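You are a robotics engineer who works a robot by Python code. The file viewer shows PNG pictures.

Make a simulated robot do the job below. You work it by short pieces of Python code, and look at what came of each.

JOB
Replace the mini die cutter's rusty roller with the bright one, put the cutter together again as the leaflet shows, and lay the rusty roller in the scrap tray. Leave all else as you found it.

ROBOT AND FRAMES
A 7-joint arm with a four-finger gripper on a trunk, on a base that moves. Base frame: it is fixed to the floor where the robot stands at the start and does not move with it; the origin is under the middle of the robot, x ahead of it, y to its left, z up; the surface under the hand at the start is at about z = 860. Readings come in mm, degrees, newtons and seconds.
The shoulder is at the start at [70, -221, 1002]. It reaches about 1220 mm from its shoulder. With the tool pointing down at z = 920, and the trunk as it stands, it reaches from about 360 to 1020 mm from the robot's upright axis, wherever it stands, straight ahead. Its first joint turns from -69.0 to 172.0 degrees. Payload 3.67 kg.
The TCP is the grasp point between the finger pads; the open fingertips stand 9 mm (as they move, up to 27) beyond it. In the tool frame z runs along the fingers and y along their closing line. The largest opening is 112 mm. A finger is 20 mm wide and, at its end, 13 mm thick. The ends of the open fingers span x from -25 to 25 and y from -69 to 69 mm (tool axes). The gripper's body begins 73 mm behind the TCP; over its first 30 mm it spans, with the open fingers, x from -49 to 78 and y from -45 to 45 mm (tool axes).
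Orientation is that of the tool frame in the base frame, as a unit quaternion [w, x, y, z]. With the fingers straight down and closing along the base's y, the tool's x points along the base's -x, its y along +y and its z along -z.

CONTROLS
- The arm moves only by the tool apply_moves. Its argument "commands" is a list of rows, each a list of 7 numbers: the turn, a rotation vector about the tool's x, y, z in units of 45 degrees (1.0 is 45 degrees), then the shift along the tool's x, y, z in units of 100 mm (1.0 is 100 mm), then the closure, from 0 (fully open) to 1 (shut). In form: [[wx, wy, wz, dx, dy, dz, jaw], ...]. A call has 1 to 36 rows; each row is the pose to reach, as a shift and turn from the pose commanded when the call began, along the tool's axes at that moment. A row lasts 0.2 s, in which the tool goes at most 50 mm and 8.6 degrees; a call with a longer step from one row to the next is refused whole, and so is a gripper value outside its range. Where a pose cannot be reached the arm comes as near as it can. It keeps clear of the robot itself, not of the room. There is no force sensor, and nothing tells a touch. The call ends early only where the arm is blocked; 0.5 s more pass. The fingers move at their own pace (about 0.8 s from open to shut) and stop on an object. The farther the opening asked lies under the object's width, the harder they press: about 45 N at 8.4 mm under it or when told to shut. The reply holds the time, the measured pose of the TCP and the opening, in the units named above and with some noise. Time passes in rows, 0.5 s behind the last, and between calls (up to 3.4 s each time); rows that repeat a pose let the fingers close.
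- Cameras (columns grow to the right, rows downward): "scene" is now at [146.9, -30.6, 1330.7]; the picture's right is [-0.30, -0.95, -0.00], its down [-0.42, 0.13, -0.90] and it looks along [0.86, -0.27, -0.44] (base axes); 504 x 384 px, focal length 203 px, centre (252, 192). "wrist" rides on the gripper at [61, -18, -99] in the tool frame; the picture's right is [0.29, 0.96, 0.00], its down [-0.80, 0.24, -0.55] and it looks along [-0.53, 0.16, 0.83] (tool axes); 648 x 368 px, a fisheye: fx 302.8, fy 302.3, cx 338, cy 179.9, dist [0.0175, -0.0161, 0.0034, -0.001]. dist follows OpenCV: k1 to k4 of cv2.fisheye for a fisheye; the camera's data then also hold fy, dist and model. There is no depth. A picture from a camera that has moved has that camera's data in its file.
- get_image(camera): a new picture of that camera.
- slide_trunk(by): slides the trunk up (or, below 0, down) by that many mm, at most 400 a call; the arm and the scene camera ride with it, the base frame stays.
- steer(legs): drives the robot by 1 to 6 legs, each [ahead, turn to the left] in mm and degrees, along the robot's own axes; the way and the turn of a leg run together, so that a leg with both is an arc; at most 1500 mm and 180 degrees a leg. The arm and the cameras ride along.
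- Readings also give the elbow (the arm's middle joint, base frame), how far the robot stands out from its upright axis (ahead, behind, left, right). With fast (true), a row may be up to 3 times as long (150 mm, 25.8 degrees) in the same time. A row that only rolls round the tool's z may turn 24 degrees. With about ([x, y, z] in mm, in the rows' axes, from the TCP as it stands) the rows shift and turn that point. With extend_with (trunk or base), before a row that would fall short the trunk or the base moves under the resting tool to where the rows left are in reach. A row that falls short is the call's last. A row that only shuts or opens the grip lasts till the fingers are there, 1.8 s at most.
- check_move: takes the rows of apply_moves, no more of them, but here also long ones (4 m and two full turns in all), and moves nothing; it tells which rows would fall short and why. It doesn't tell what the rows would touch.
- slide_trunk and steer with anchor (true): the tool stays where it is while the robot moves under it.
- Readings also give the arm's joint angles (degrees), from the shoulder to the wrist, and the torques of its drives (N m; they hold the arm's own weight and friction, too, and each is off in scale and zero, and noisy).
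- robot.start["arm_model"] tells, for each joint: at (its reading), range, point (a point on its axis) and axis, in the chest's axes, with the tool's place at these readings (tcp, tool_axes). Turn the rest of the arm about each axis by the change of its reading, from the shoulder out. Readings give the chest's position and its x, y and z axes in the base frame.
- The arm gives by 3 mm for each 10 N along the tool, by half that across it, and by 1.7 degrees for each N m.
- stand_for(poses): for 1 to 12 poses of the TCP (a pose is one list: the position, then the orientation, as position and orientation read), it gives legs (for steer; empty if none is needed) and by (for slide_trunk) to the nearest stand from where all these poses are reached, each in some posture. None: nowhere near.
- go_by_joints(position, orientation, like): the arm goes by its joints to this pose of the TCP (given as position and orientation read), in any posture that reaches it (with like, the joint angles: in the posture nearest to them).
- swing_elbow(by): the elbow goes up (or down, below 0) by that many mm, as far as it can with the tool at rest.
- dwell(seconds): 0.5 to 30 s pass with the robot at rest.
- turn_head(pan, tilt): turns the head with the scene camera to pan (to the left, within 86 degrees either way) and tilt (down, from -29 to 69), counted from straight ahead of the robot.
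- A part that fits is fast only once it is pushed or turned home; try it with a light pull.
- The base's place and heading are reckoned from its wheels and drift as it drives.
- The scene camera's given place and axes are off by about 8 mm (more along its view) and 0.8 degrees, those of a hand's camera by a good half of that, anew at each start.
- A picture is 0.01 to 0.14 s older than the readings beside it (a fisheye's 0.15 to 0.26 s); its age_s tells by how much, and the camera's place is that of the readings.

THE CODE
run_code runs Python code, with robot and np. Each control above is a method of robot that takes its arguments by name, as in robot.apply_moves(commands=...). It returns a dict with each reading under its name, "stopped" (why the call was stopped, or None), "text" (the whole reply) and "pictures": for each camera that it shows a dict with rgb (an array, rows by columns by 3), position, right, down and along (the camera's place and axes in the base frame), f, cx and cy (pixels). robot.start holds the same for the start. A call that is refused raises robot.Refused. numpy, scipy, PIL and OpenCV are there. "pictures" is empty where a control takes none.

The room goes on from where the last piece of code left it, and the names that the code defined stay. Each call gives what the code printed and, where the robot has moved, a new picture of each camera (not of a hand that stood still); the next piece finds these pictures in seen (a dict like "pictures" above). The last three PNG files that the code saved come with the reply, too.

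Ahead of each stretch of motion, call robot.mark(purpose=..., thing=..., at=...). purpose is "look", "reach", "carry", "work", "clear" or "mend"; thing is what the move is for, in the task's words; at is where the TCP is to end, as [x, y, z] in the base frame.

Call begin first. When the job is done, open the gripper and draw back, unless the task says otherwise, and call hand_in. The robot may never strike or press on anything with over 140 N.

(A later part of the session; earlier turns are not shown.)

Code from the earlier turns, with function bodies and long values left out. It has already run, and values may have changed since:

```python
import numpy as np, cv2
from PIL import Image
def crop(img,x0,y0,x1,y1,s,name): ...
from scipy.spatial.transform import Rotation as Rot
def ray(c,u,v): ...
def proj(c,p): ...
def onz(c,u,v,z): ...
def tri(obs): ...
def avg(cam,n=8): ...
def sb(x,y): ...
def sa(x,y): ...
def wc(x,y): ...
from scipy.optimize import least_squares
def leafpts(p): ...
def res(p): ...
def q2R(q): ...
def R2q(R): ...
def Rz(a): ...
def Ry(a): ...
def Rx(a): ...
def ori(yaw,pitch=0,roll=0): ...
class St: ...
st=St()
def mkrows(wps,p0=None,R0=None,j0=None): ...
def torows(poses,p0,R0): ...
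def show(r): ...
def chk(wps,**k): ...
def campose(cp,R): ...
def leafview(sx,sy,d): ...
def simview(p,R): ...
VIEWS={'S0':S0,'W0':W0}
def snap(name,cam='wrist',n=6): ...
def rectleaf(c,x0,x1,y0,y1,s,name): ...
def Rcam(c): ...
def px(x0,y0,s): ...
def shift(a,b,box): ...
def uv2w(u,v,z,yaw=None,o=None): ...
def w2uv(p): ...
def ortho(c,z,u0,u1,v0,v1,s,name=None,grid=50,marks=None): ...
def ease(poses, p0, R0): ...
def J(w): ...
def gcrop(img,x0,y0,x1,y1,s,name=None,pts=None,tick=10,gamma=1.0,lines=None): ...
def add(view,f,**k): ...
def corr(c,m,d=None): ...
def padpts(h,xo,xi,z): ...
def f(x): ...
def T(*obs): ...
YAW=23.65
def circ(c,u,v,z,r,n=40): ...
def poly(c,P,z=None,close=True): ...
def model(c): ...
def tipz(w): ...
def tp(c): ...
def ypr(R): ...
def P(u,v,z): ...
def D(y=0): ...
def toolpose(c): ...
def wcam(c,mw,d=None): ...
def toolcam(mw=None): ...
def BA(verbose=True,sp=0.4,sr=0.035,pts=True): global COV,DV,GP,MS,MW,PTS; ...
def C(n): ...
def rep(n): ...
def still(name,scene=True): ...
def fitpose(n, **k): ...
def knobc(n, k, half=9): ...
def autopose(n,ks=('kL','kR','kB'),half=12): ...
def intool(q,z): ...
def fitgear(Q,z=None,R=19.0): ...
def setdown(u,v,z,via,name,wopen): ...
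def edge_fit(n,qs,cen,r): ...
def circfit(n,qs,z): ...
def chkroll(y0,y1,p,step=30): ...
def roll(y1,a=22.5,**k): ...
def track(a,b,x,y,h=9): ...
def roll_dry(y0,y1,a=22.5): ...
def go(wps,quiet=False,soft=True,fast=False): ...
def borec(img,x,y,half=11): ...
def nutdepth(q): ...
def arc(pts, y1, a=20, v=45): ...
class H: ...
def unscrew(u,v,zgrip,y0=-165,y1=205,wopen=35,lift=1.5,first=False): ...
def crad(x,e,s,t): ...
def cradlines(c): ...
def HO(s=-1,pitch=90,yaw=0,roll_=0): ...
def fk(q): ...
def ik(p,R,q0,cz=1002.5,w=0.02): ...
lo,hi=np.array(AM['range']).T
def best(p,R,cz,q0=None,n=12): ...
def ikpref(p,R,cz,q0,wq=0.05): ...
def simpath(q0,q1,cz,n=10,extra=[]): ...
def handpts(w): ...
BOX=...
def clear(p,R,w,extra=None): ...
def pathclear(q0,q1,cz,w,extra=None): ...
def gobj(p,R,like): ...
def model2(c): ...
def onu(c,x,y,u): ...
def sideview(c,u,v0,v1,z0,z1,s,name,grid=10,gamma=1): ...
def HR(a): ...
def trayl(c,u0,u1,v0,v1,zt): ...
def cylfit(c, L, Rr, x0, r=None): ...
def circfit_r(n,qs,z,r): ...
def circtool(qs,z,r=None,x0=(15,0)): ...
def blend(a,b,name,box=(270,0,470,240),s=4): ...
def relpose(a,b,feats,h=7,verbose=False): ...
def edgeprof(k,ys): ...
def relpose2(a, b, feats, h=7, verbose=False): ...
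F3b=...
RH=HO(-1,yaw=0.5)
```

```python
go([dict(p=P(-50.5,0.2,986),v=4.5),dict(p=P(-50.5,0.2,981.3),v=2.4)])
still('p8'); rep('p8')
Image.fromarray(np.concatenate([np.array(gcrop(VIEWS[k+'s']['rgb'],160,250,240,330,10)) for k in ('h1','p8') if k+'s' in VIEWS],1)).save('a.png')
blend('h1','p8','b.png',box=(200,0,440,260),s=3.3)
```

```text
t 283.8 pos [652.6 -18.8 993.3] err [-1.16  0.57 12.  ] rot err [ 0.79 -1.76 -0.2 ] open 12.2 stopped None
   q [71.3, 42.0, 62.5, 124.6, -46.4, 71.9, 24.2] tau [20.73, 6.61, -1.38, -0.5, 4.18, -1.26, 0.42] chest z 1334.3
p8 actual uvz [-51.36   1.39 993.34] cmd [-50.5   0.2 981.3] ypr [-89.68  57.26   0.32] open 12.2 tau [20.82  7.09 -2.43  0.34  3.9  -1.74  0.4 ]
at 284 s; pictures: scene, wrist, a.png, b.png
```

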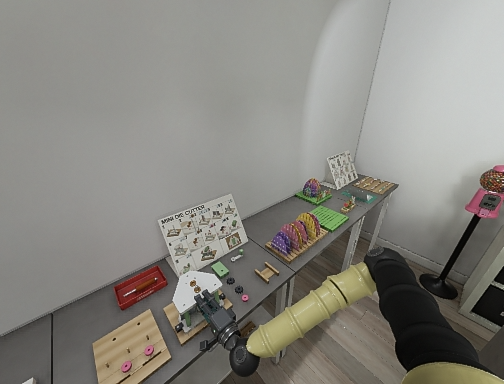

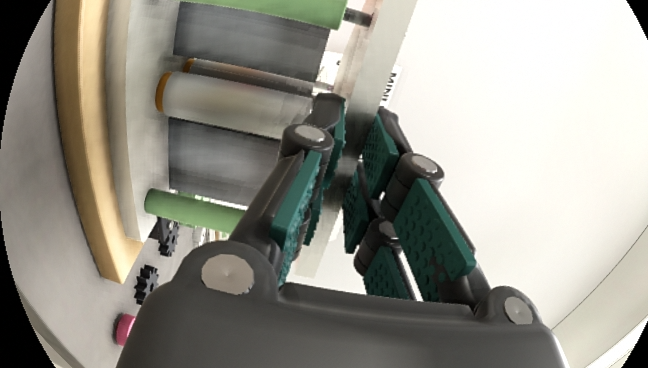

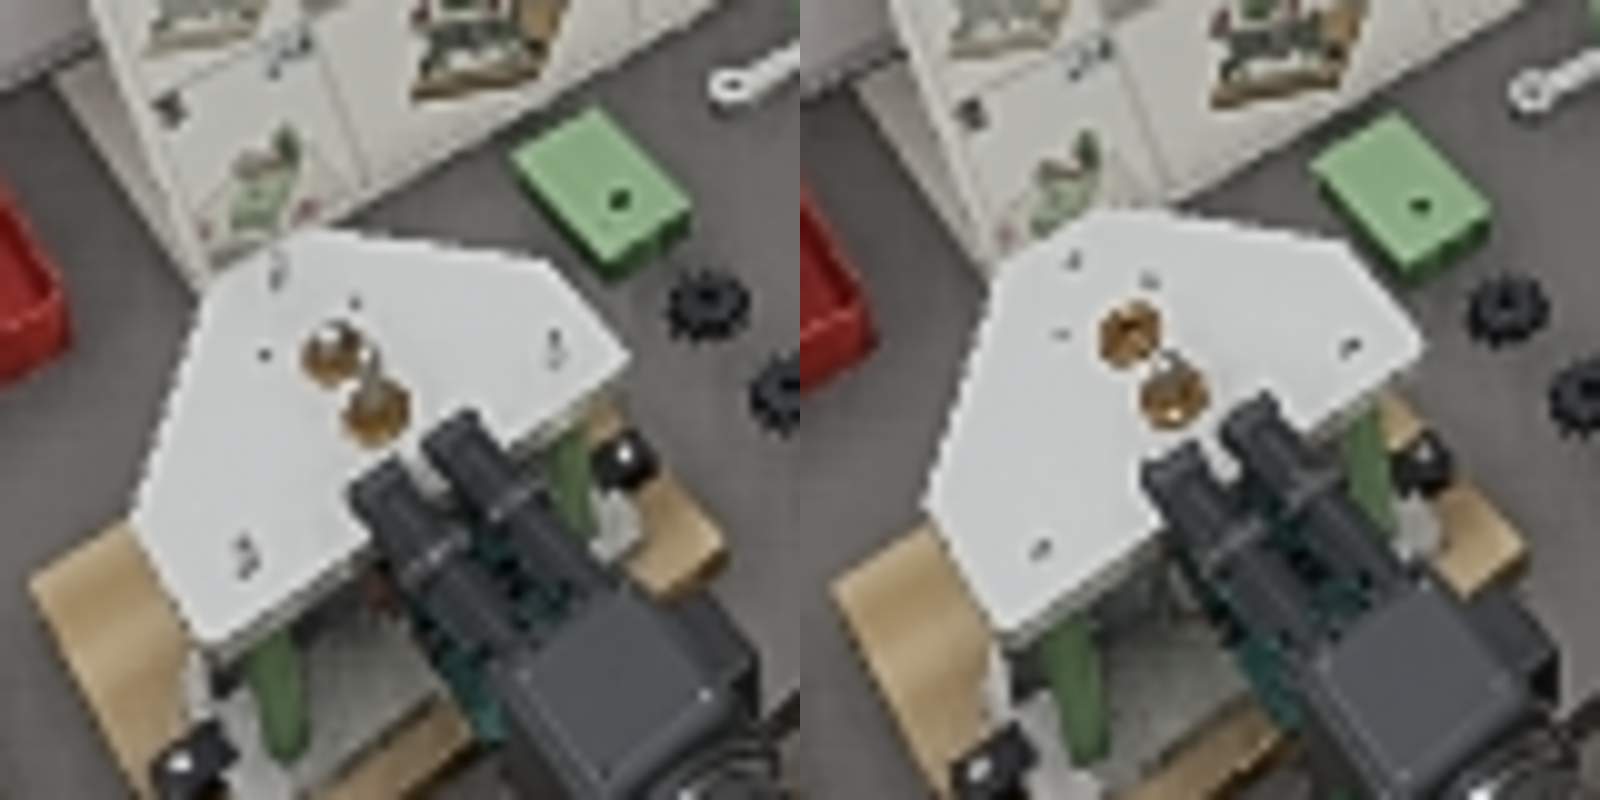

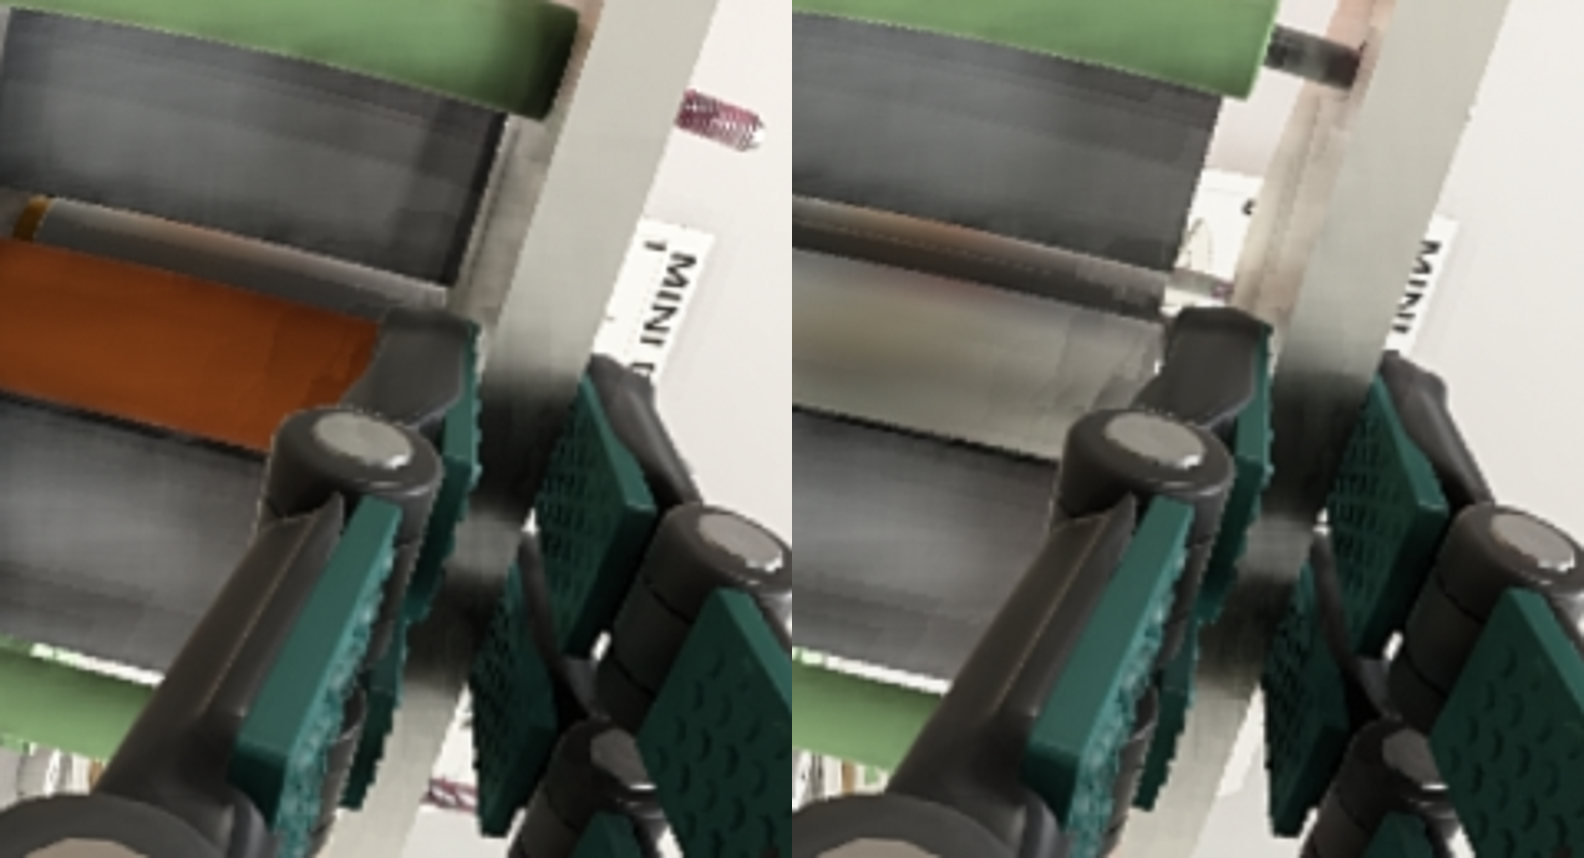

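```python
def jac(q):
    p0,R0,_=fk(q); Jm=np.zeros((6,7))
    for i in range(7):
        dq=np.zeros(7); dq[i]=0.01; p1,R1,_=fk(q+dq)
        Jm[:3,i]=(p1[7]-p0[7])/np.radians(0.01)/1000; Jm[3:,i]=Rot.from_matrix(R1@R0.T).as_rotvec()/np.radians(0.01)
    return Jm
def wrench(q,dtau):
    Jm=jac(q); sig=np.array([.6,.6,.5,.35,.12,.12,.05])
    w=np.linalg.lstsq((Jm.T)/sig[:,None],-dtau/sig,rcond=None)[0]
    return Rz(-YAW)@w[:3],Rz(-YAW)@w[3:],(Jm.T@w+dtau)
base=np.mean([VIEWS[k]['tau'] for k in ('p4','p6','p7')],0)
for k in ['p4','p5','p6','p7','p8']:
    F,M,res=wrench(VIEWS[k]['q'],VIEWS[k]['tau']-base); print(k,'F',F,'M',M,'du',-1000*M[1]/F[2],'dv',1000*M[0]/F[2])
c=C('p2')
for x,y,u in [((948-792)/3.3+200,355/3.3,-0.2),((1130-792)/3.3+200,388/3.3,-0.2),((993-792)/3.3+200,290/3.3,33.5),((1050-792)/3.3+200,302/3.3,33.5)]: print(onu(c,x,y,u))
gcrop(VIEWS['p2']['rgb'],205,60,315,135,12,'a.png')
```

```text
p4 F [ 1.88  1.49 -0.27] M [-0.03 -0.09 -0.19] du -318.29732523924287 dv 94.19941362448827
p5 F [ 1.93  0.32 11.54] M [ 0.67 -0.1   0.34] du 8.742971361921708 dv 58.08025740313007
p6 F [-1.12  0.77  0.58] M [-0.02  0.23 -0.55] du -404.6479199398727 dv -31.20075367588169
p7 F [-0.76 -2.23 -0.25] M [ 0.04 -0.14  0.73] du -535.2937242878239 dv -169.31875673172155
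p8 F [-0.59 -0.93 31.07] M [ 0.12 -0.32 -0.15] du 10.200197249377107 dv 4.008968058574015
[ -0.2    0.16 993.92]
[  -0.2     1.99 1024.97]
[ 33.5    1.52 993.75]
[  33.5     1.78 1005.36]
at 284 s; pictures: a.png
```

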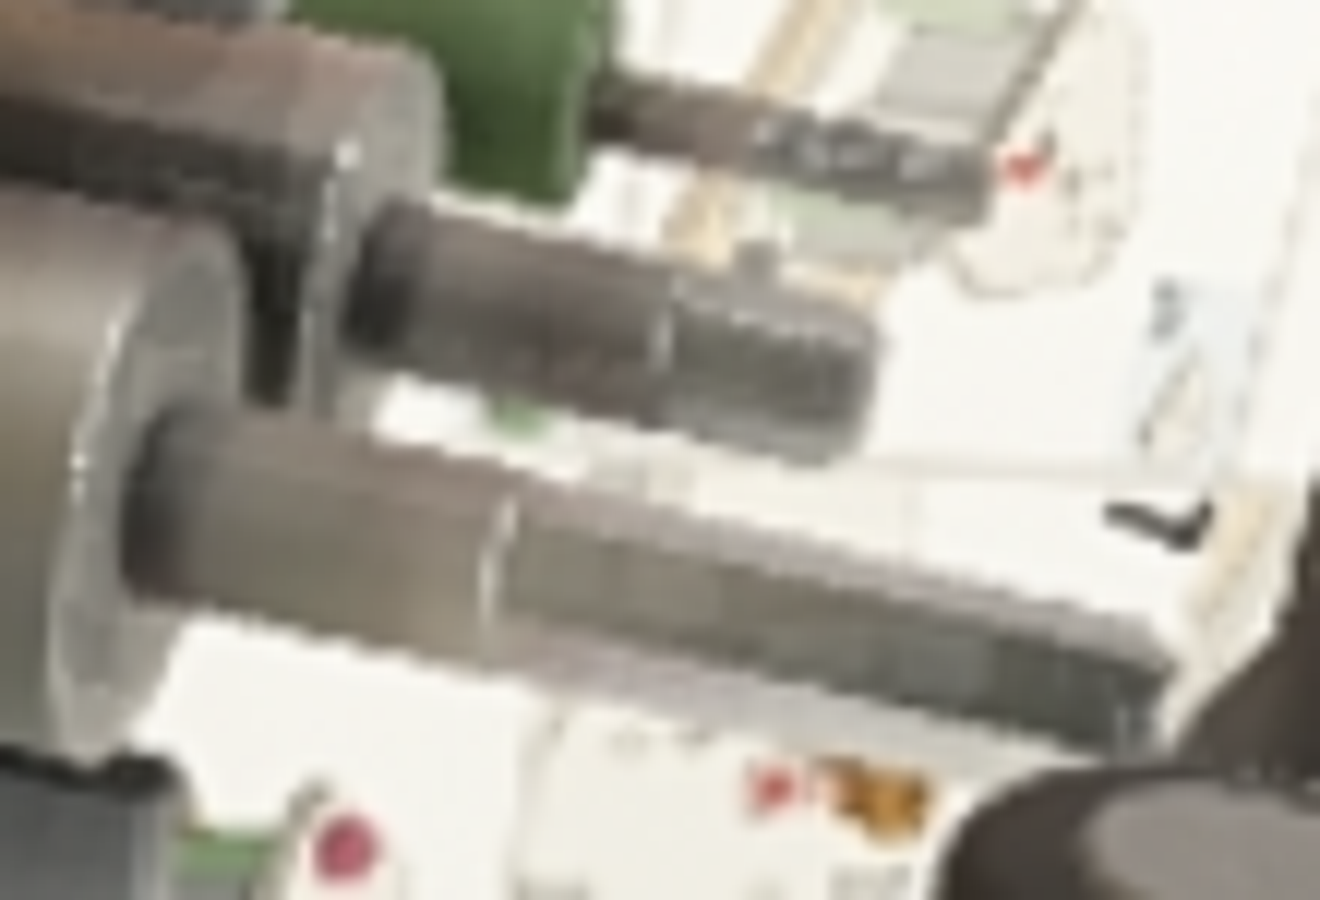

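```python
Image.fromarray(np.concatenate([np.array(gcrop(VIEWS[k]['rgb'],335,0,385,36,15,gamma=0.8)) for k in ('h2','p7')],1)).save('a.png')
Image.fromarray(np.concatenate([np.array(gcrop(VIEWS[k]['rgb'],335,0,385,36,15,gamma=0.8)) for k in ('p6','p8')],1)).save('b.png')
Image.fromarray(VIEWS['h2']['rgb']).resize((1296,736),Image.BICUBIC).save('c.png')
```

```text
at 284 s; pictures: a.png, b.png, c.png
```

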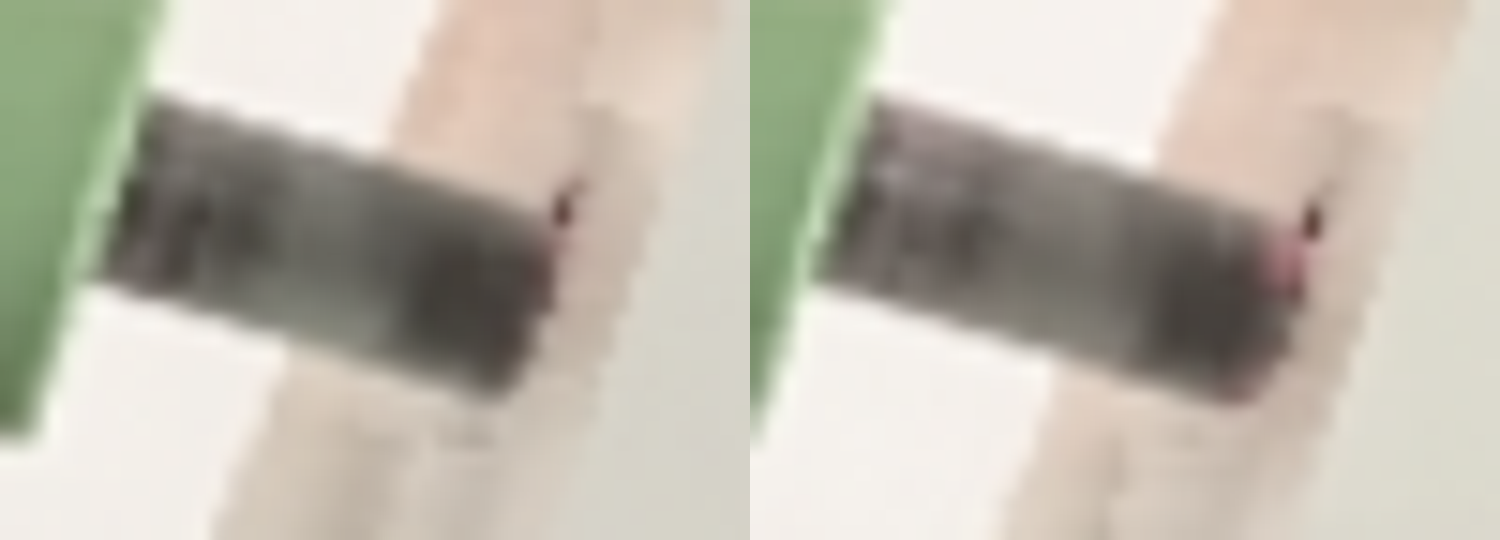

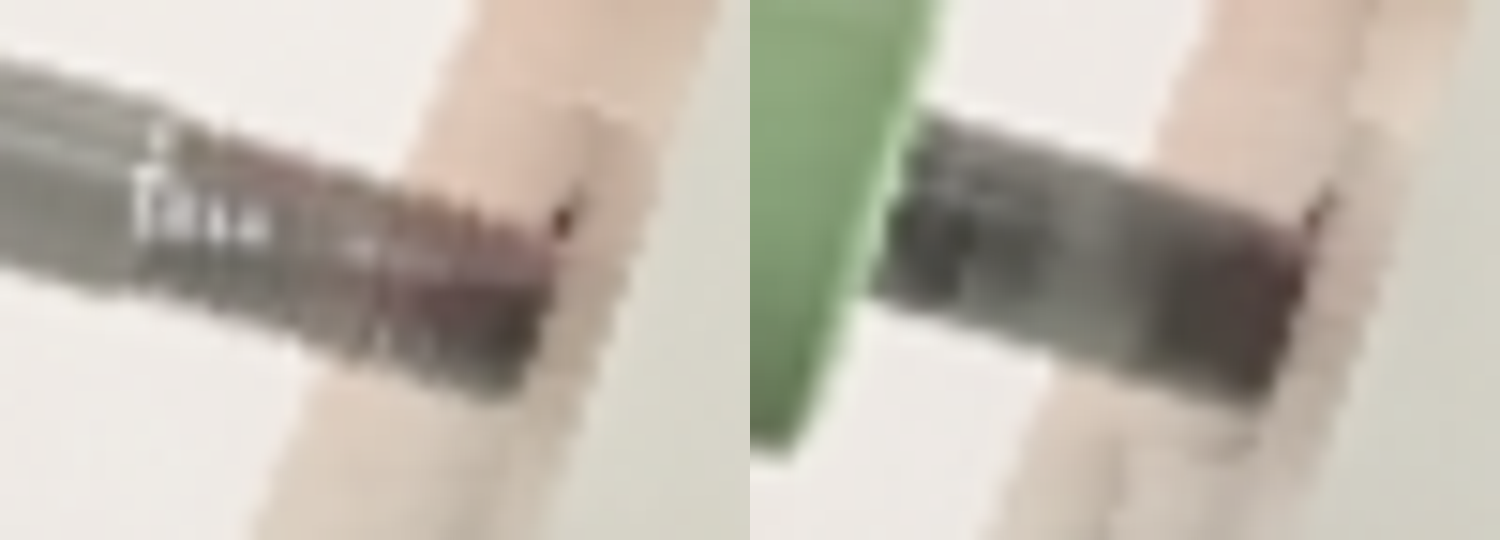

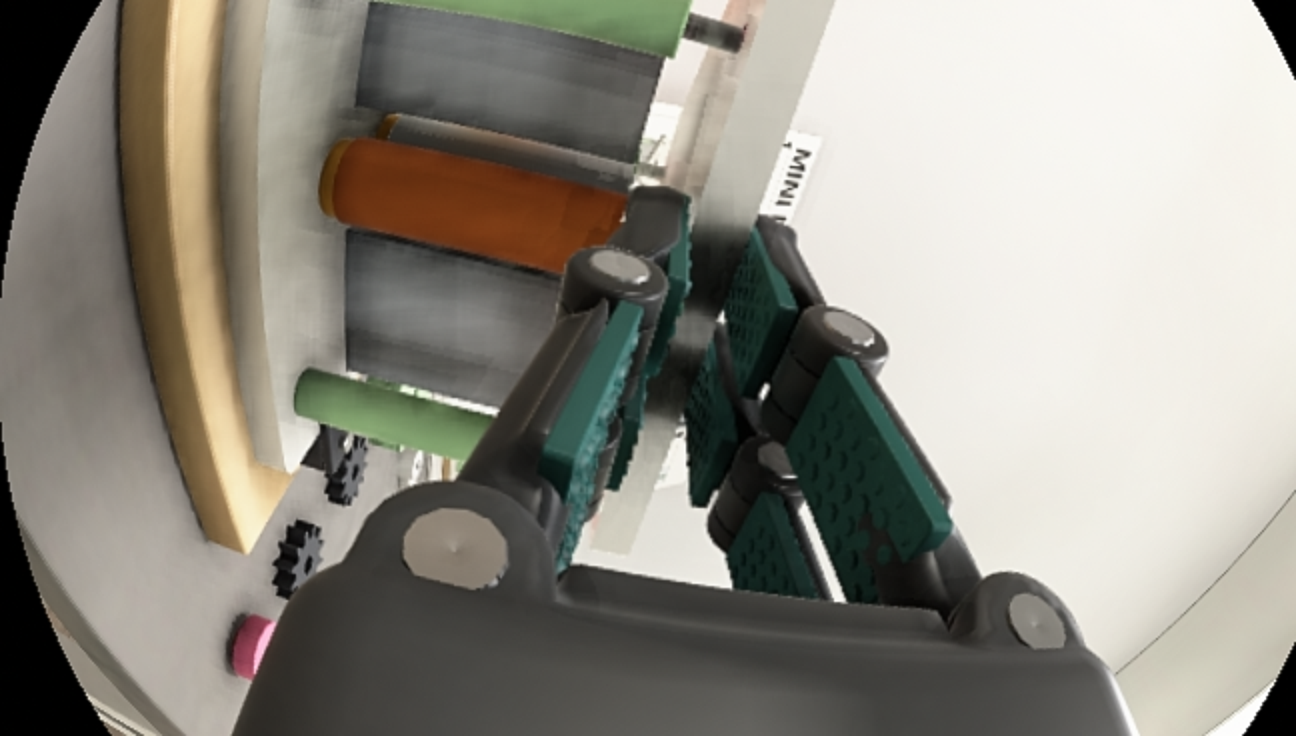

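```python
go([dict(p=P(-50.5,0.2,996),v=8),dict(p=P(-50.6,-0.8,996))],soft=False)
still('p9'); rep('p9')
F,M,res=wrench(VIEWS['p9']['q'],VIEWS['p9']['tau']-base); print(F,M)
Image.fromarray(np.concatenate([np.array(gcrop(VIEWS[k]['rgb'],335,0,385,36,15,gamma=0.8)) for k in ('p7','p9')],1)).save('a.png')
F2=[(150,200,('u',-24)),(122,322,('z',872)),(149,280,('z',868)),(145,294,('z',866)),(122,274,('z',865)),(105,270,('z',865)),(145,234,('z',892)),(160,228,('z',880)),(172,238,('z',868)),(338,26,('u',-28)),(180,52,('u',8)),(175,186,('u',8)),(400,82,('u',320)),(327,56,('u',280)),(192,60,('u',30)),(342,10,('u',-26))]
for k in ['p7','p8','p9']: relpose2('h2',k,F2)
```

```text
t 285.2 pos [653.7 -21.1 996.9] err [-0.37 -0.77  0.9 ] rot err [-0.14  0.09 -0.27] open 12.2 stopped None
   q [72.5, 42.5, 62.4, 125.8, -43.7, 71.3, 23.1] tau [38.9, 6.87, 15.75, 6.82, -2.17, 1.57, 0.58] chest z 1334.1
p9 actual uvz [-51.23  -1.16 996.84] cmd [-50.6  -0.8 996. ] ypr [-89.71  57.3    0.29] open 12.2 tau [38.13  6.78 15.25  6.7  -2.03  1.76  0.53]
[-0.51  0.64  0.48] [-0.02  0.07  0.14]
h2 -> p7 n 15 dpos uvz [0.1  0.22 0.74] rot uvz [-0.14 -0.35  0.3 ] med 0.05
h2 -> p8 n 14 dpos uvz [ 0.86  0.03 -1.33] rot uvz [-0.06 -1.96  0.28] med 0.2
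h2 -> p9 n 15 dpos uvz [ 0.17 -1.25  1.56] rot uvz [-0.2  -0.32  0.26] med 0.1
at 286 s; pictures: scene, wrist, a.png
```

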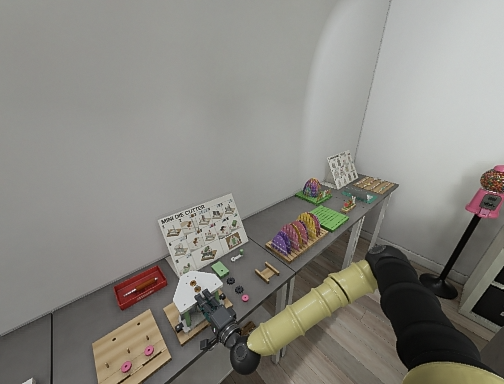

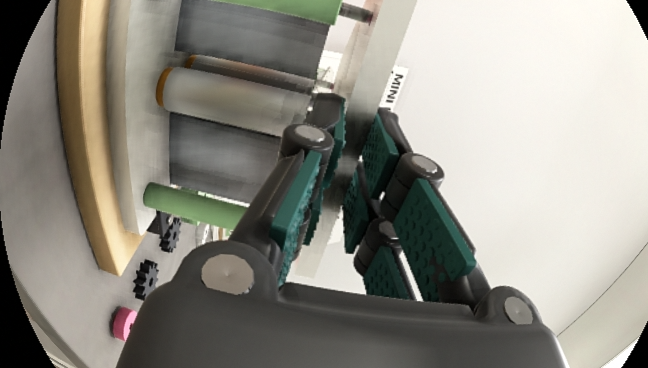

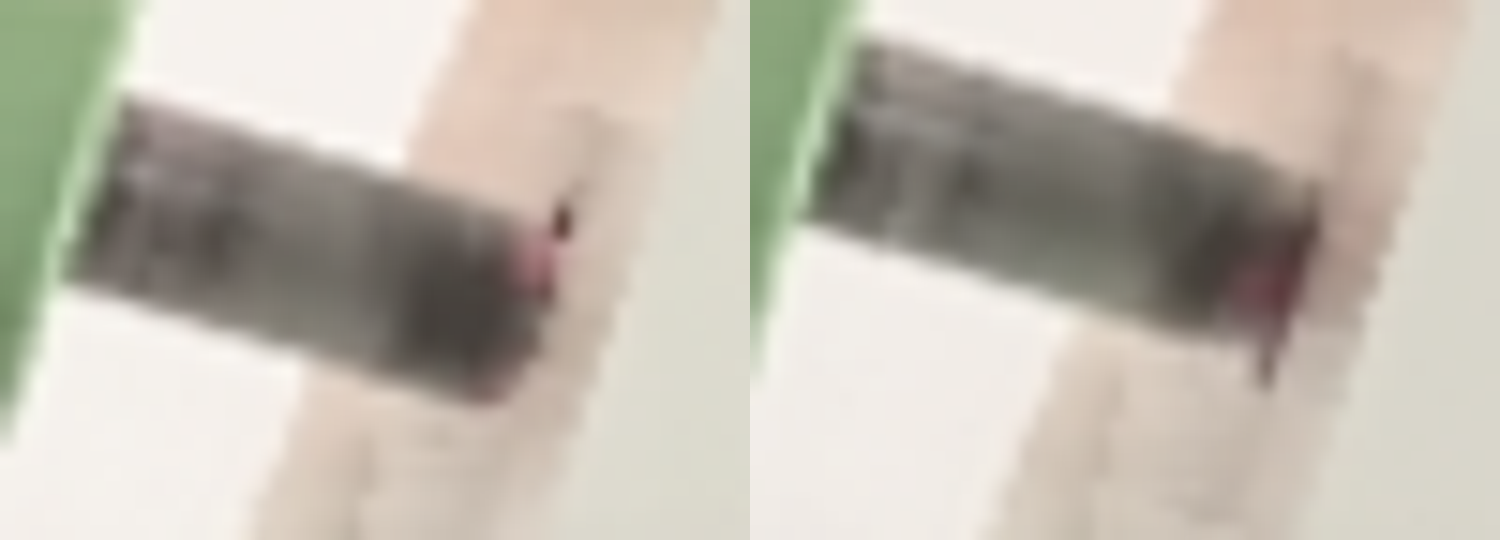

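```python
go([dict(p=P(-50.6,-0.25,995.3)),dict(p=P(-50.6,-0.25,991.5),v=2)],soft=False)
def pcheck(n,ref='p7'):
    still(n); rep(n)
    F,M,res=wrench(VIEWS[n]['q'],VIEWS[n]['tau']-base); print(F,M)
    Image.fromarray(np.concatenate([np.array(gcrop(VIEWS[k]['rgb'],335,0,385,36,15,gamma=0.8)) for k in (ref,n)],1)).save('a.png')
    relpose2('h2',n,F2)
pcheck('p10')
```

```text
t 286.5 pos [653.2 -20.4 995. ] err [-0.65 -0.57  3.5 ] rot err [ 0.16 -0.2  -0.02] open 12.2 stopped None
   q [72.1, 42.2, 62.4, 125.5, -44.4, 71.6, 23.4] tau [34.39, 5.55, 10.91, 5.77, -0.81, 0.83, 0.54] chest z 1334.5
p10 actual uvz [-51.17  -0.05 994.73] cmd [-50.6   -0.25 991.5 ] ypr [-89.59  57.29   0.41] open 12.2 tau [34.29  5.73 11.13  6.46 -0.8   0.77  0.48]
[ 0.43 -1.48  6.45] [ 0.03 -0.21  0.22]
h2 -> p10 n 15 dpos uvz [ 0.07 -0.24 -0.56] rot uvz [-0.02 -0.75  0.26] med 0.13
at 287 s; pictures: scene, wrist, a.png
```

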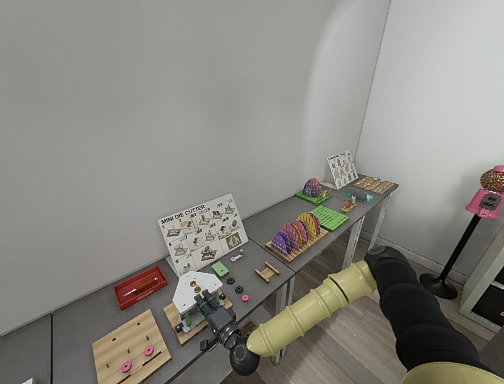

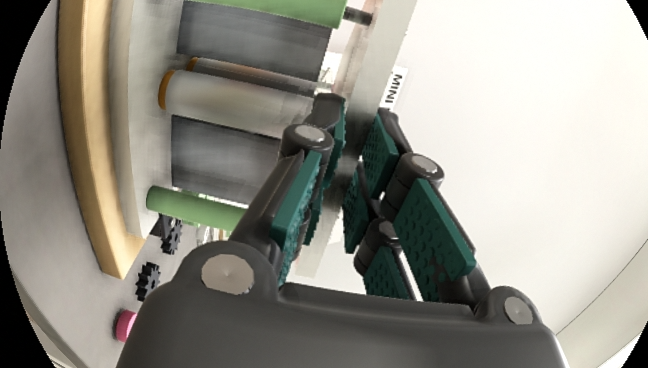

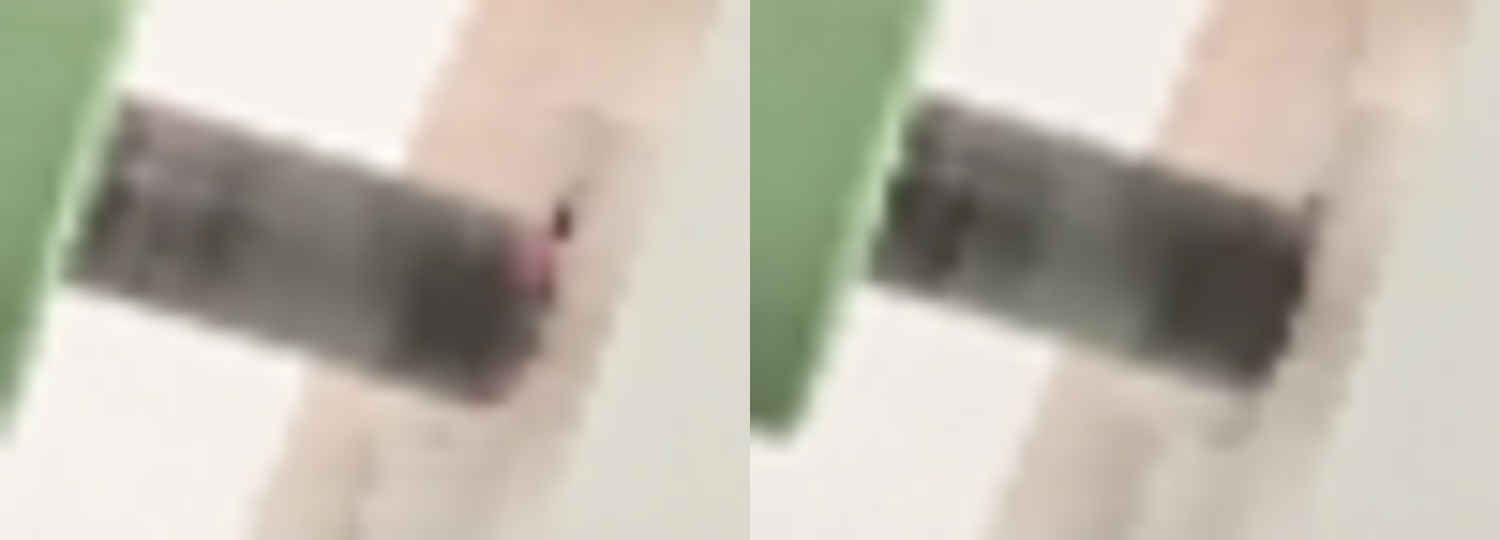

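```python
go([dict(p=P(-50.6,-0.4,993.8)),dict(p=P(-52.0,-0.4,993.4),n=3),dict(p=P(-51.7,-0.4,991.0),n=2)],soft=False)
pcheck('p11','p10')
```

```text
t 288.6 pos [653.4 -20.2 991.6] err [0.5  0.21 0.6 ] rot err [-0.09 -0.14 -0.14] open 12.2 stopped None
   q [72.2, 42.3, 62.2, 125.5, -44.2, 71.5, 23.4] tau [38.18, 6.98, 13.92, 7.4, -2.02, 1.64, 0.5] chest z 1334.3
p11 actual uvz [-51.06  -0.07 991.8 ] cmd [-51.7  -0.4 991. ] ypr [-89.64  57.29   0.36] open 12.2 tau [37.89  6.84 14.68  7.58 -2.05  1.7   0.55]
[ 1.62  0.71 -0.15] [-0.04 -0.07  0.06]
h2 -> p11 n 13 dpos uvz [-0.45 -0.57 -3.25] rot uvz [-0.15 -0.38  0.3 ] med 0.12
at 289 s; pictures: scene, wrist, a.png
```

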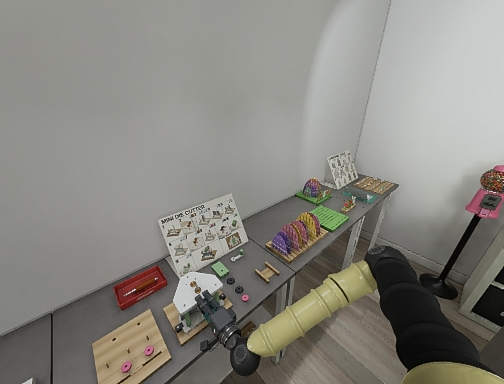

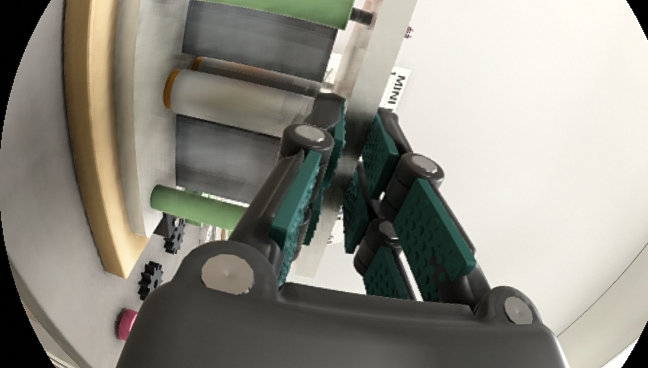

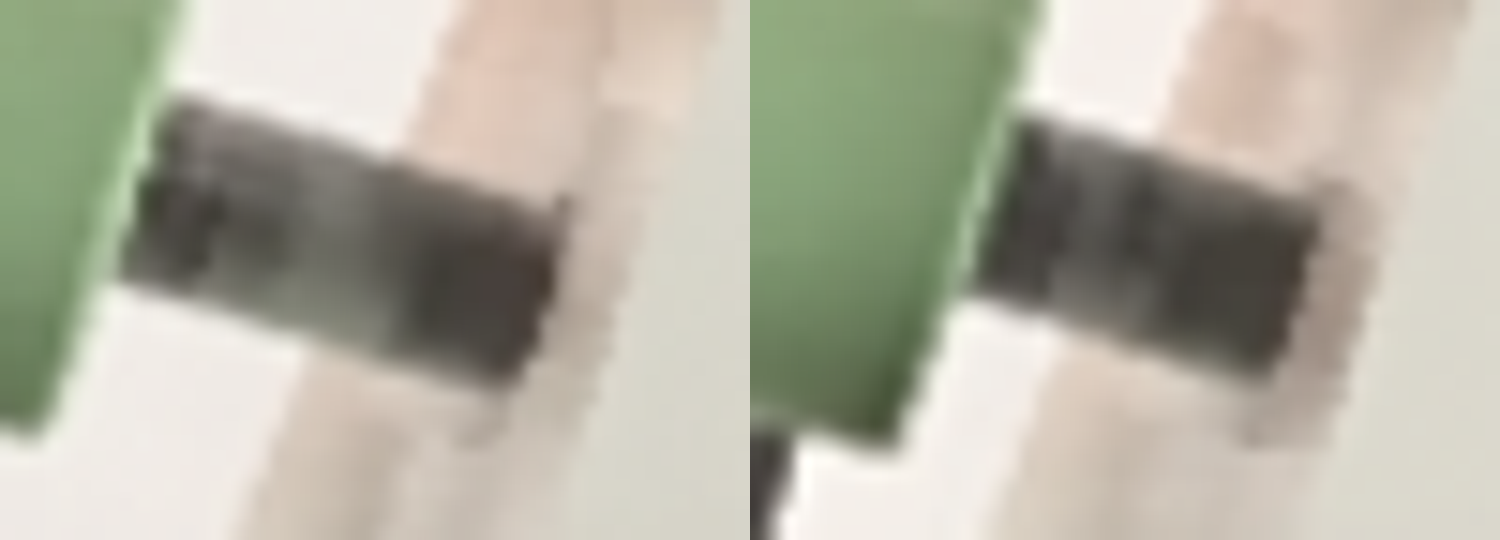

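```python
go([dict(p=P(-51.5,-0.4,985.5),v=3),dict(p=P(-51.5,-0.4,981.2),v=2.2)],soft=False)
pcheck('p12','h1')
Image.fromarray(np.concatenate([np.array(gcrop(VIEWS[k+'s']['rgb'],160,250,240,330,10)) for k in ('h1','p12') if k+'s' in VIEWS],1)).save('c.png')
blend('h1','p12','b.png',box=(200,0,440,260),s=3.3)
```

```text
t 290.4 pos [653.1 -20.  983.8] err [0.01 0.33 2.6 ] rot err [ 0.09 -0.16 -0.2 ] open 12.2 stopped None
   q [71.5, 41.9, 61.9, 124.6, -45.2, 71.6, 24.1] tau [36.51, 6.89, 11.98, 7.22, -1.6, 1.47, 0.53] chest z 1334.4
p12 actual uvz [-51.5   0.3 983.4] cmd [-51.5  -0.4 981.2] ypr [-89.57  57.29   0.43] open 12.2 tau [35.97  7.56 12.33  6.88 -1.39  1.4   0.47]
[2.75 1.63 3.02] [ 0.05 -0.15 -0.13]
h2 -> p12 n 7 dpos uvz [ -1.45  -0.87 -12.22] rot uvz [ 0.39 -0.49  0.78] med 0.11
at 291 s; pictures: scene, wrist, a.png, c.png, b.png
```

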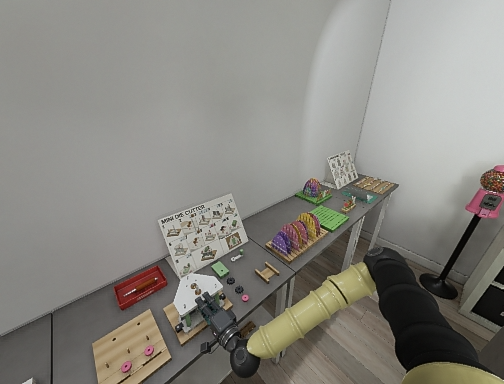

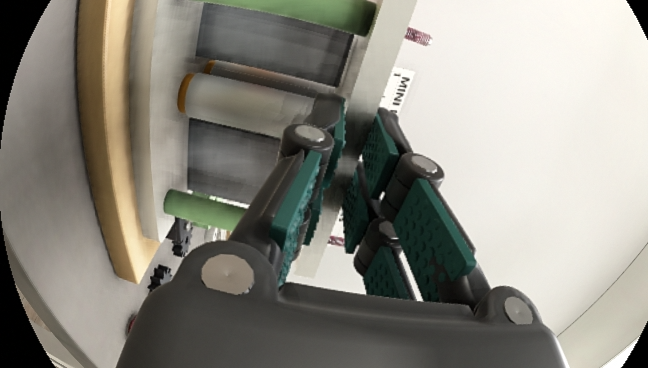

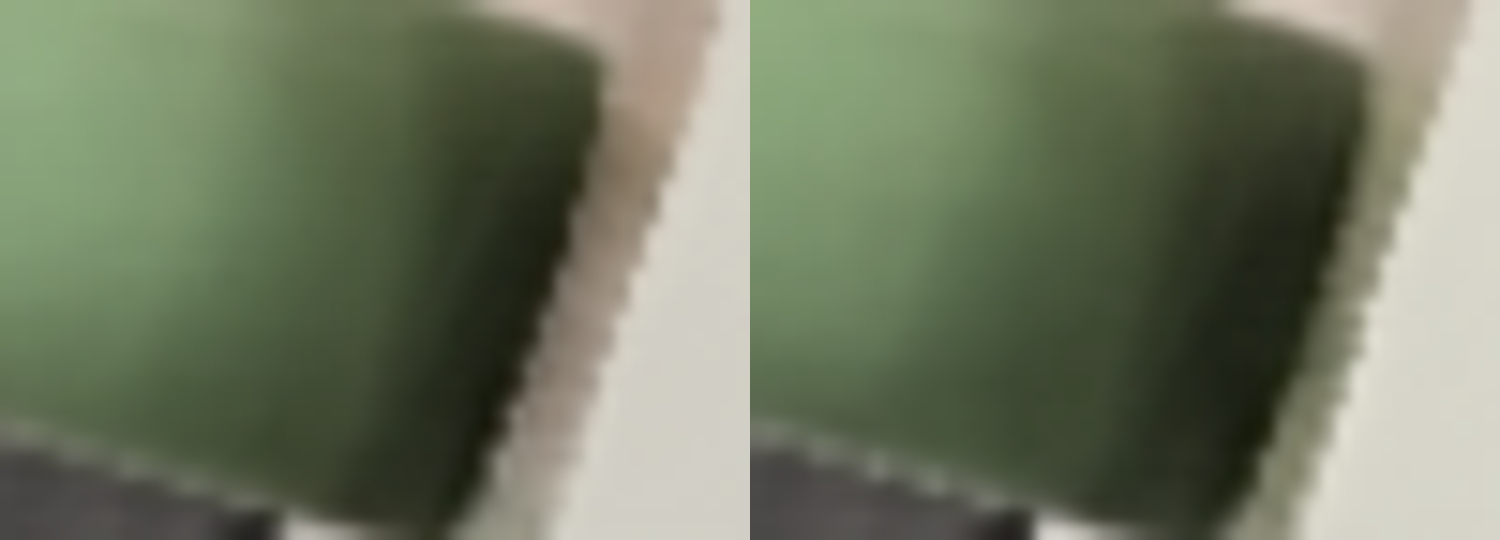

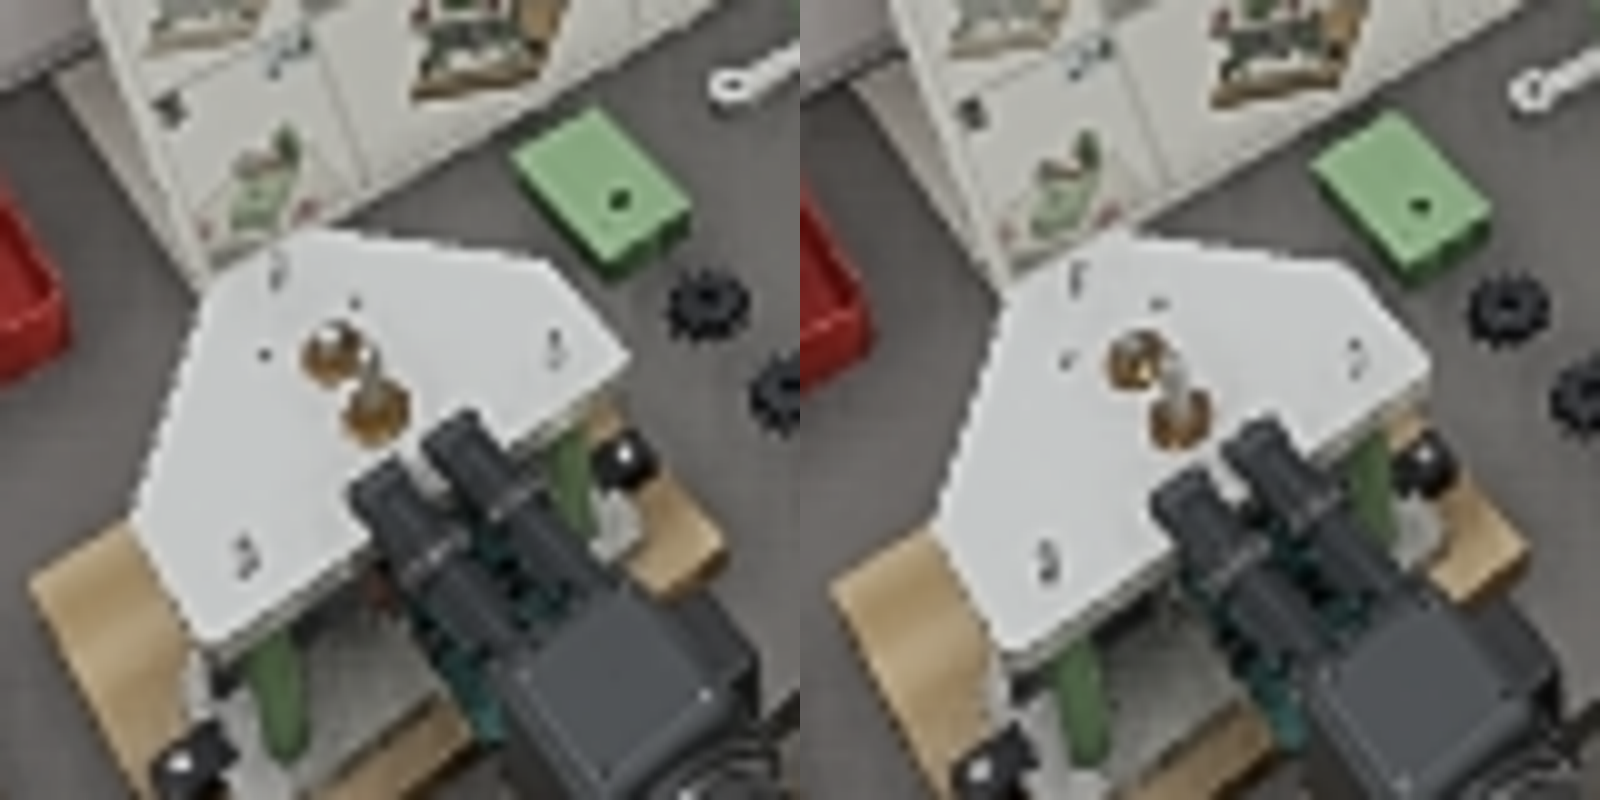

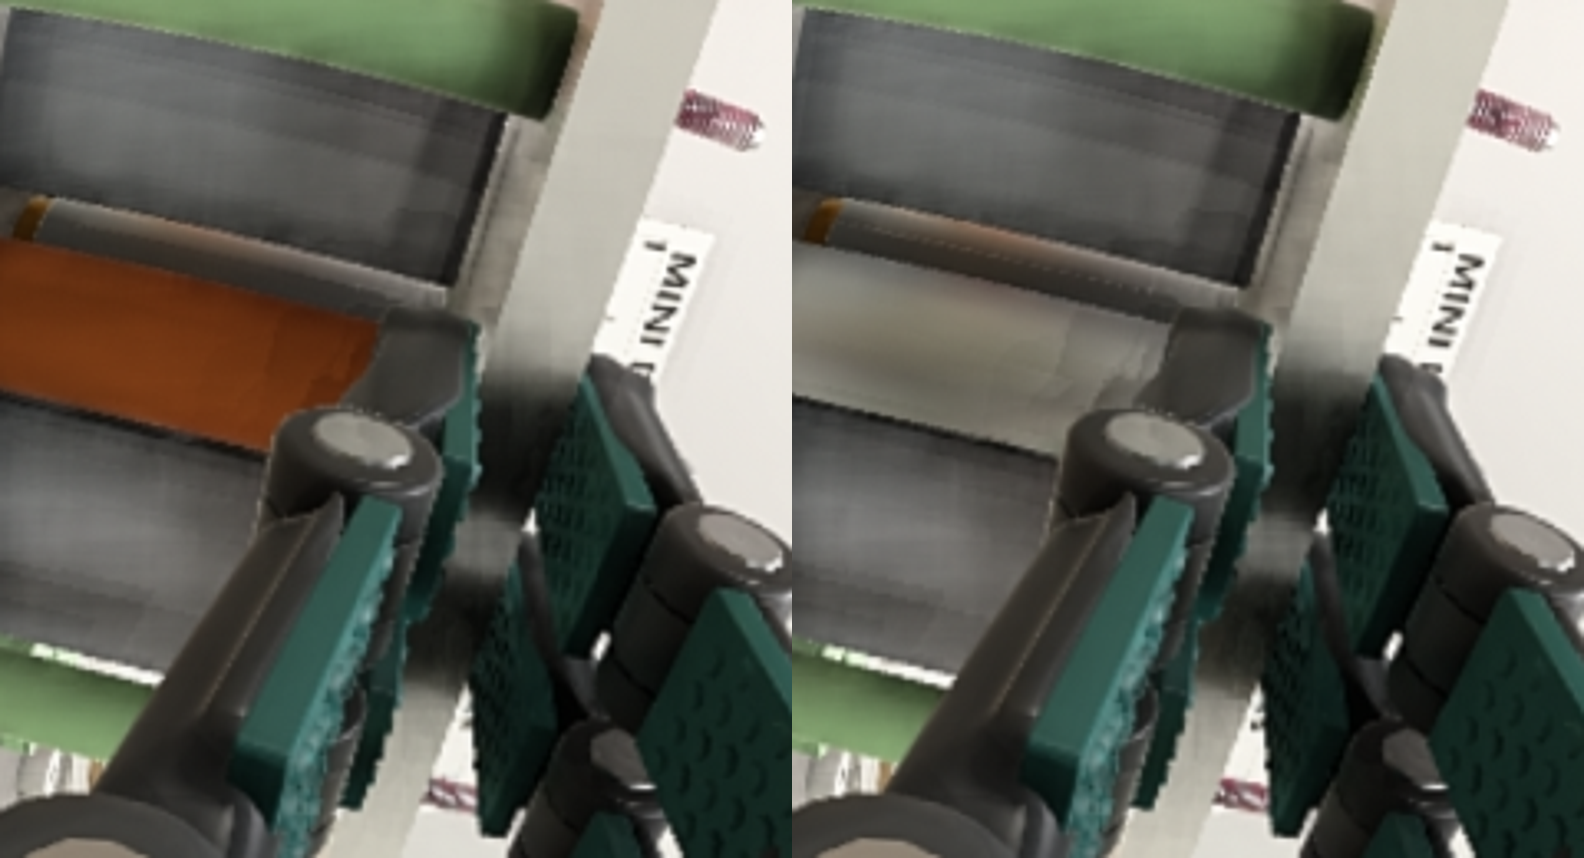

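```python
print(lo,hi)
BOX[7]=((-118,25),(-380,-290),(860,882))
qnow=np.array(st.last['joint angles']); CZ=1333
for yaw in (15,195):
  qv,e=ikpref(P(-12,198,1000),D(yaw),CZ,np.array([125,5,45,100,-60,-55,50-yaw]))
  print('yaw',yaw,qv,e)
  for ph in [P(-100,0,1000),P(-110,60,1020),P(-110,120,1040),P(-90,160,1060),P(-110,180,1060)]:
    qh,e2=ikpref(ph,HO(-1),CZ,qnow)
    for pv in [P(-12,198,1000),P(-12,198,1060),P(-30,198,1100)]:
        qv,e=ikpref(pv,D(yaw),CZ,qv)
        print(np.round(w2uv(ph)),np.round(qh),round(e2,1),np.round(w2uv(pv)),np.round(qv),np.round(pathclear(qh,qv,CZ,34))[:7])
```

```text
[ -66.  -23. -147.    2. -164. -115. -172.] [170. 147. 147. 144. 164. 115. 172.]
yaw 15 [108.58   3.97  57.17 103.04 -76.24 -56.32  50.76] 7.187301208164956e-05
[-100.   -0. 1000.] [ 65.  47.  68. 131. -47.  71.  18.] 0.0 [ -12.  198. 1000.] [105.   6.  61. 103. -80. -61.  52.] [  0.  76.  44.  73.  36. 215. 235.]
[-100.   -0. 1000.] [ 65.  47.  68. 131. -47.  71.  18.] 0.0 [ -12.  198. 1060.] [108.   8.  64. 104. -76. -64.  51.] [  0.  73.  42.  99.  81. 241. 235.]
[-100.   -0. 1000.] [ 65.  47.  68. 131. -47.  71.  18.] 0.0 [ -30.  198. 1100.] [112.   9.  66. 107. -74. -65.  51.] [  0.  73.  42.  99. 104. 262. 250.]
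[-110.   60. 1020.] [ 61.  42.  72. 134. -45.  76.  10.] 0.0 [ -12.  198. 1000.] [104.   7.  62. 103. -81. -62.  52.] [ 14. 111.  80.  75.  38. 215. 235.]
[-110.   60. 1020.] [ 61.  42.  72. 134. -45.  76.  10.] 0.0 [ -12.  198. 1060.] [108.   8.  65. 104. -77. -65.  51.] [ 14. 110.  79. 120.  85. 242. 235.]
[-110.   60. 1020.] [ 61.  42.  72. 134. -45.  76.  10.] 0.0 [ -30.  198. 1100.] [112.   9.  66. 107. -74. -65.  51.] [ 16. 110.  79. 120. 109. 277. 251.]
[-110.  120. 1040.] [ 56.  36.  77. 135. -43.  80.   2.] 0.0 [ -12.  198. 1000.] [104.   7.  62. 103. -81. -62.  52.] [ 42. 142. 116.  78.  41. 215. 235.]
[-110.  120. 1040.] [ 56.  36.  77. 135. -43.  80.   2.] 0.0 [ -12.  198. 1060.] [108.   8.  65. 104. -77. -65.  51.] [ 42. 142. 116. 125.  88. 243. 235.]
[-110.  120. 1040.] [ 56.  36.  77. 135. -43.  80.   2.] 0.0 [ -30.  198. 1100.] [112.   9.  66. 107. -74. -65.  51.] [ 42. 142. 116. 140. 112. 278. 251.]
[ -90.  160. 1060.] [ 56.  30.  81. 134. -39.  82.  -2.] 0.0 [ -12.  198. 1000.] [104.   7.  62. 103. -81. -62.  52.] [ 60. 156. 140.  81.  44. 215. 235.]
[ -90.  160. 1060.] [ 56.  30.  81. 134. -39.  82.  -2.] 0.0 [ -12.  198. 1060.] [108.   8.  65. 104. -77. -65.  51.] [ 60. 160. 140. 130.  93. 243. 235.]
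[ -90.  160. 1060.] [ 56.  30.  81. 134. -39.  82.  -2.] 0.0 [ -30.  198. 1100.] [112.   9.  66. 107. -74. -65.  51.] [ 60. 160. 140. 159. 127. 279. 251.]
[-110.  180. 1060.] [ 51.  28.  82. 135. -42.  83.  -6.] 0.0 [ -12.  198. 1000.] [104.   7.  62. 103. -81. -62.  52.] [ 69. 156. 146.  78.  42. 215. 235.]
[-110.  180. 1060.] [ 51.  28.  82. 135. -42.  83.  -6.] 0.0 [ -12.  198. 1060.] [108.   8.  65. 104. -77. -65.  51.] [ 83. 169. 155. 126.  89. 243. 235.]
[-110.  180. 1060.] [ 51.  28.  82. 135. -42.  83.  -6.] 0.0 [ -30.  198. 1100.] [112.   9.  66. 107. -74. -65.  51.] [ 85. 184. 166. 159. 124. 279. 251.]
yaw 195 [ 106.75    5.09   59.19  103.03  -78.23  -58.58 -128.64] 8.673204919283643e-05
[-100.   -0. 1000.] [ 65.  47.  68. 131. -47.  71.  18.] 0.0 [ -12.  198. 1000.] [ 103.    7.   63.  103.  -82.  -63. -128.] [  0.  73.  40.  71.  34. 215. 217.]
[-100.   -0. 1000.] [ 65.  47.  68. 131. -47.  71.  18.] 0.0 [ -12.  198. 1060.] [ 106.    9.   67.  104.  -79.  -67. -129.] [  0.  70.  38.  90.  65. 243. 217.]
[-100.   -0. 1000.] [ 65.  47.  68. 131. -47.  71.  18.] 0.0 [ -30.  198. 1100.] [ 109.   10.   69.  107.  -76.  -68. -128.] [  0.  70.  38.  99.  78. 269. 234.]
[-110.   60. 1020.] [ 61.  42.  72. 134. -45.  76.  10.] 0.0 [ -12.  198. 1000.] [ 102.    8.   65.  103.  -83.  -64. -128.] [ 15. 109.  79.  74.  37. 215. 221.]
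[-110.   60. 1020.] [ 61.  42.  72. 134. -45.  76.  10.] 0.0 [ -12.  198. 1060.] [ 106.    9.   67.  104.  -79.  -67. -129.] [ 18. 108.  78. 114.  83. 243. 221.]
[-110.   60. 1020.] [ 61.  42.  72. 134. -45.  76.  10.] 0.0 [ -30.  198. 1100.] [ 109.   10.   69.  107.  -76.  -69. -128.] [ 19. 108.  78. 120. 100. 280. 235.]
[-110.  120. 1040.] [ 56.  36.  77. 135. -43.  80.   2.] 0.0 [ -12.  198. 1000.] [ 102.    8.   65.  103.  -83.  -64. -128.] [ 42. 142. 116.  78.  41. 215. 221.]
[-110.  120. 1040.] [ 56.  36.  77. 135. -43.  80.   2.] 0.0 [ -12.  198. 1060.] [ 106.    9.   68.  104.  -79.  -67. -129.] [ 42. 142. 116. 125.  88. 243. 221.]
[-110.  120. 1040.] [ 56.  36.  77. 135. -43.  80.   2.] 0.0 [ -30.  198. 1100.] [ 109.   10.   69.  107.  -76.  -69. -128.] [ 42. 142. 116. 140. 112. 280. 235.]
[ -90.  160. 1060.] [ 56.  30.  81. 134. -39.  82.  -2.] 0.0 [ -12.  198. 1000.] [ 102.    8.   65.  103.  -83.  -64. -128.] [ 60. 156. 140.  82.  45. 215. 221.]
[ -90.  160. 1060.] [ 56.  30.  81. 134. -39.  82.  -2.] 0.0 [ -12.  198. 1060.] [ 106.    9.   68.  104.  -79.  -67. -129.] [ 60. 160. 140. 130.  93. 243. 221.]
[ -90.  160. 1060.] [ 56.  30.  81. 134. -39.  82.  -2.] 0.0 [ -30.  198. 1100.] [ 109.   10.   69.  107.  -76.  -69. -128.] [ 60. 160. 140. 159. 127. 281. 235.]
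[-110.  180. 1060.] [ 51.  28.  82. 135. -42.  83.  -6.] 0.0 [ -12.  198. 1000.] [ 102.    8.   65.  103.  -83.  -64. -128.] [ 69. 156. 146.  79.  42. 215. 221.]
[-110.  180. 1060.] [ 51.  28.  82. 135. -42.  83.  -6.] 0.0 [ -12.  198. 1060.] [ 106.    9.   68.  104.  -79.  -67. -129.] [ 83. 169. 155. 127.  90. 243. 221.]
[-110.  180. 1060.] [ 51.  28.  82. 135. -42.  83.  -6.] 0.0 [ -30.  198. 1100.] [ 109.   10.   69.  107.  -76.  -69. -128.] [ 85. 184. 166. 160. 123. 280. 235.]
at 291 s; pictures: none, as the robot has not moved
```

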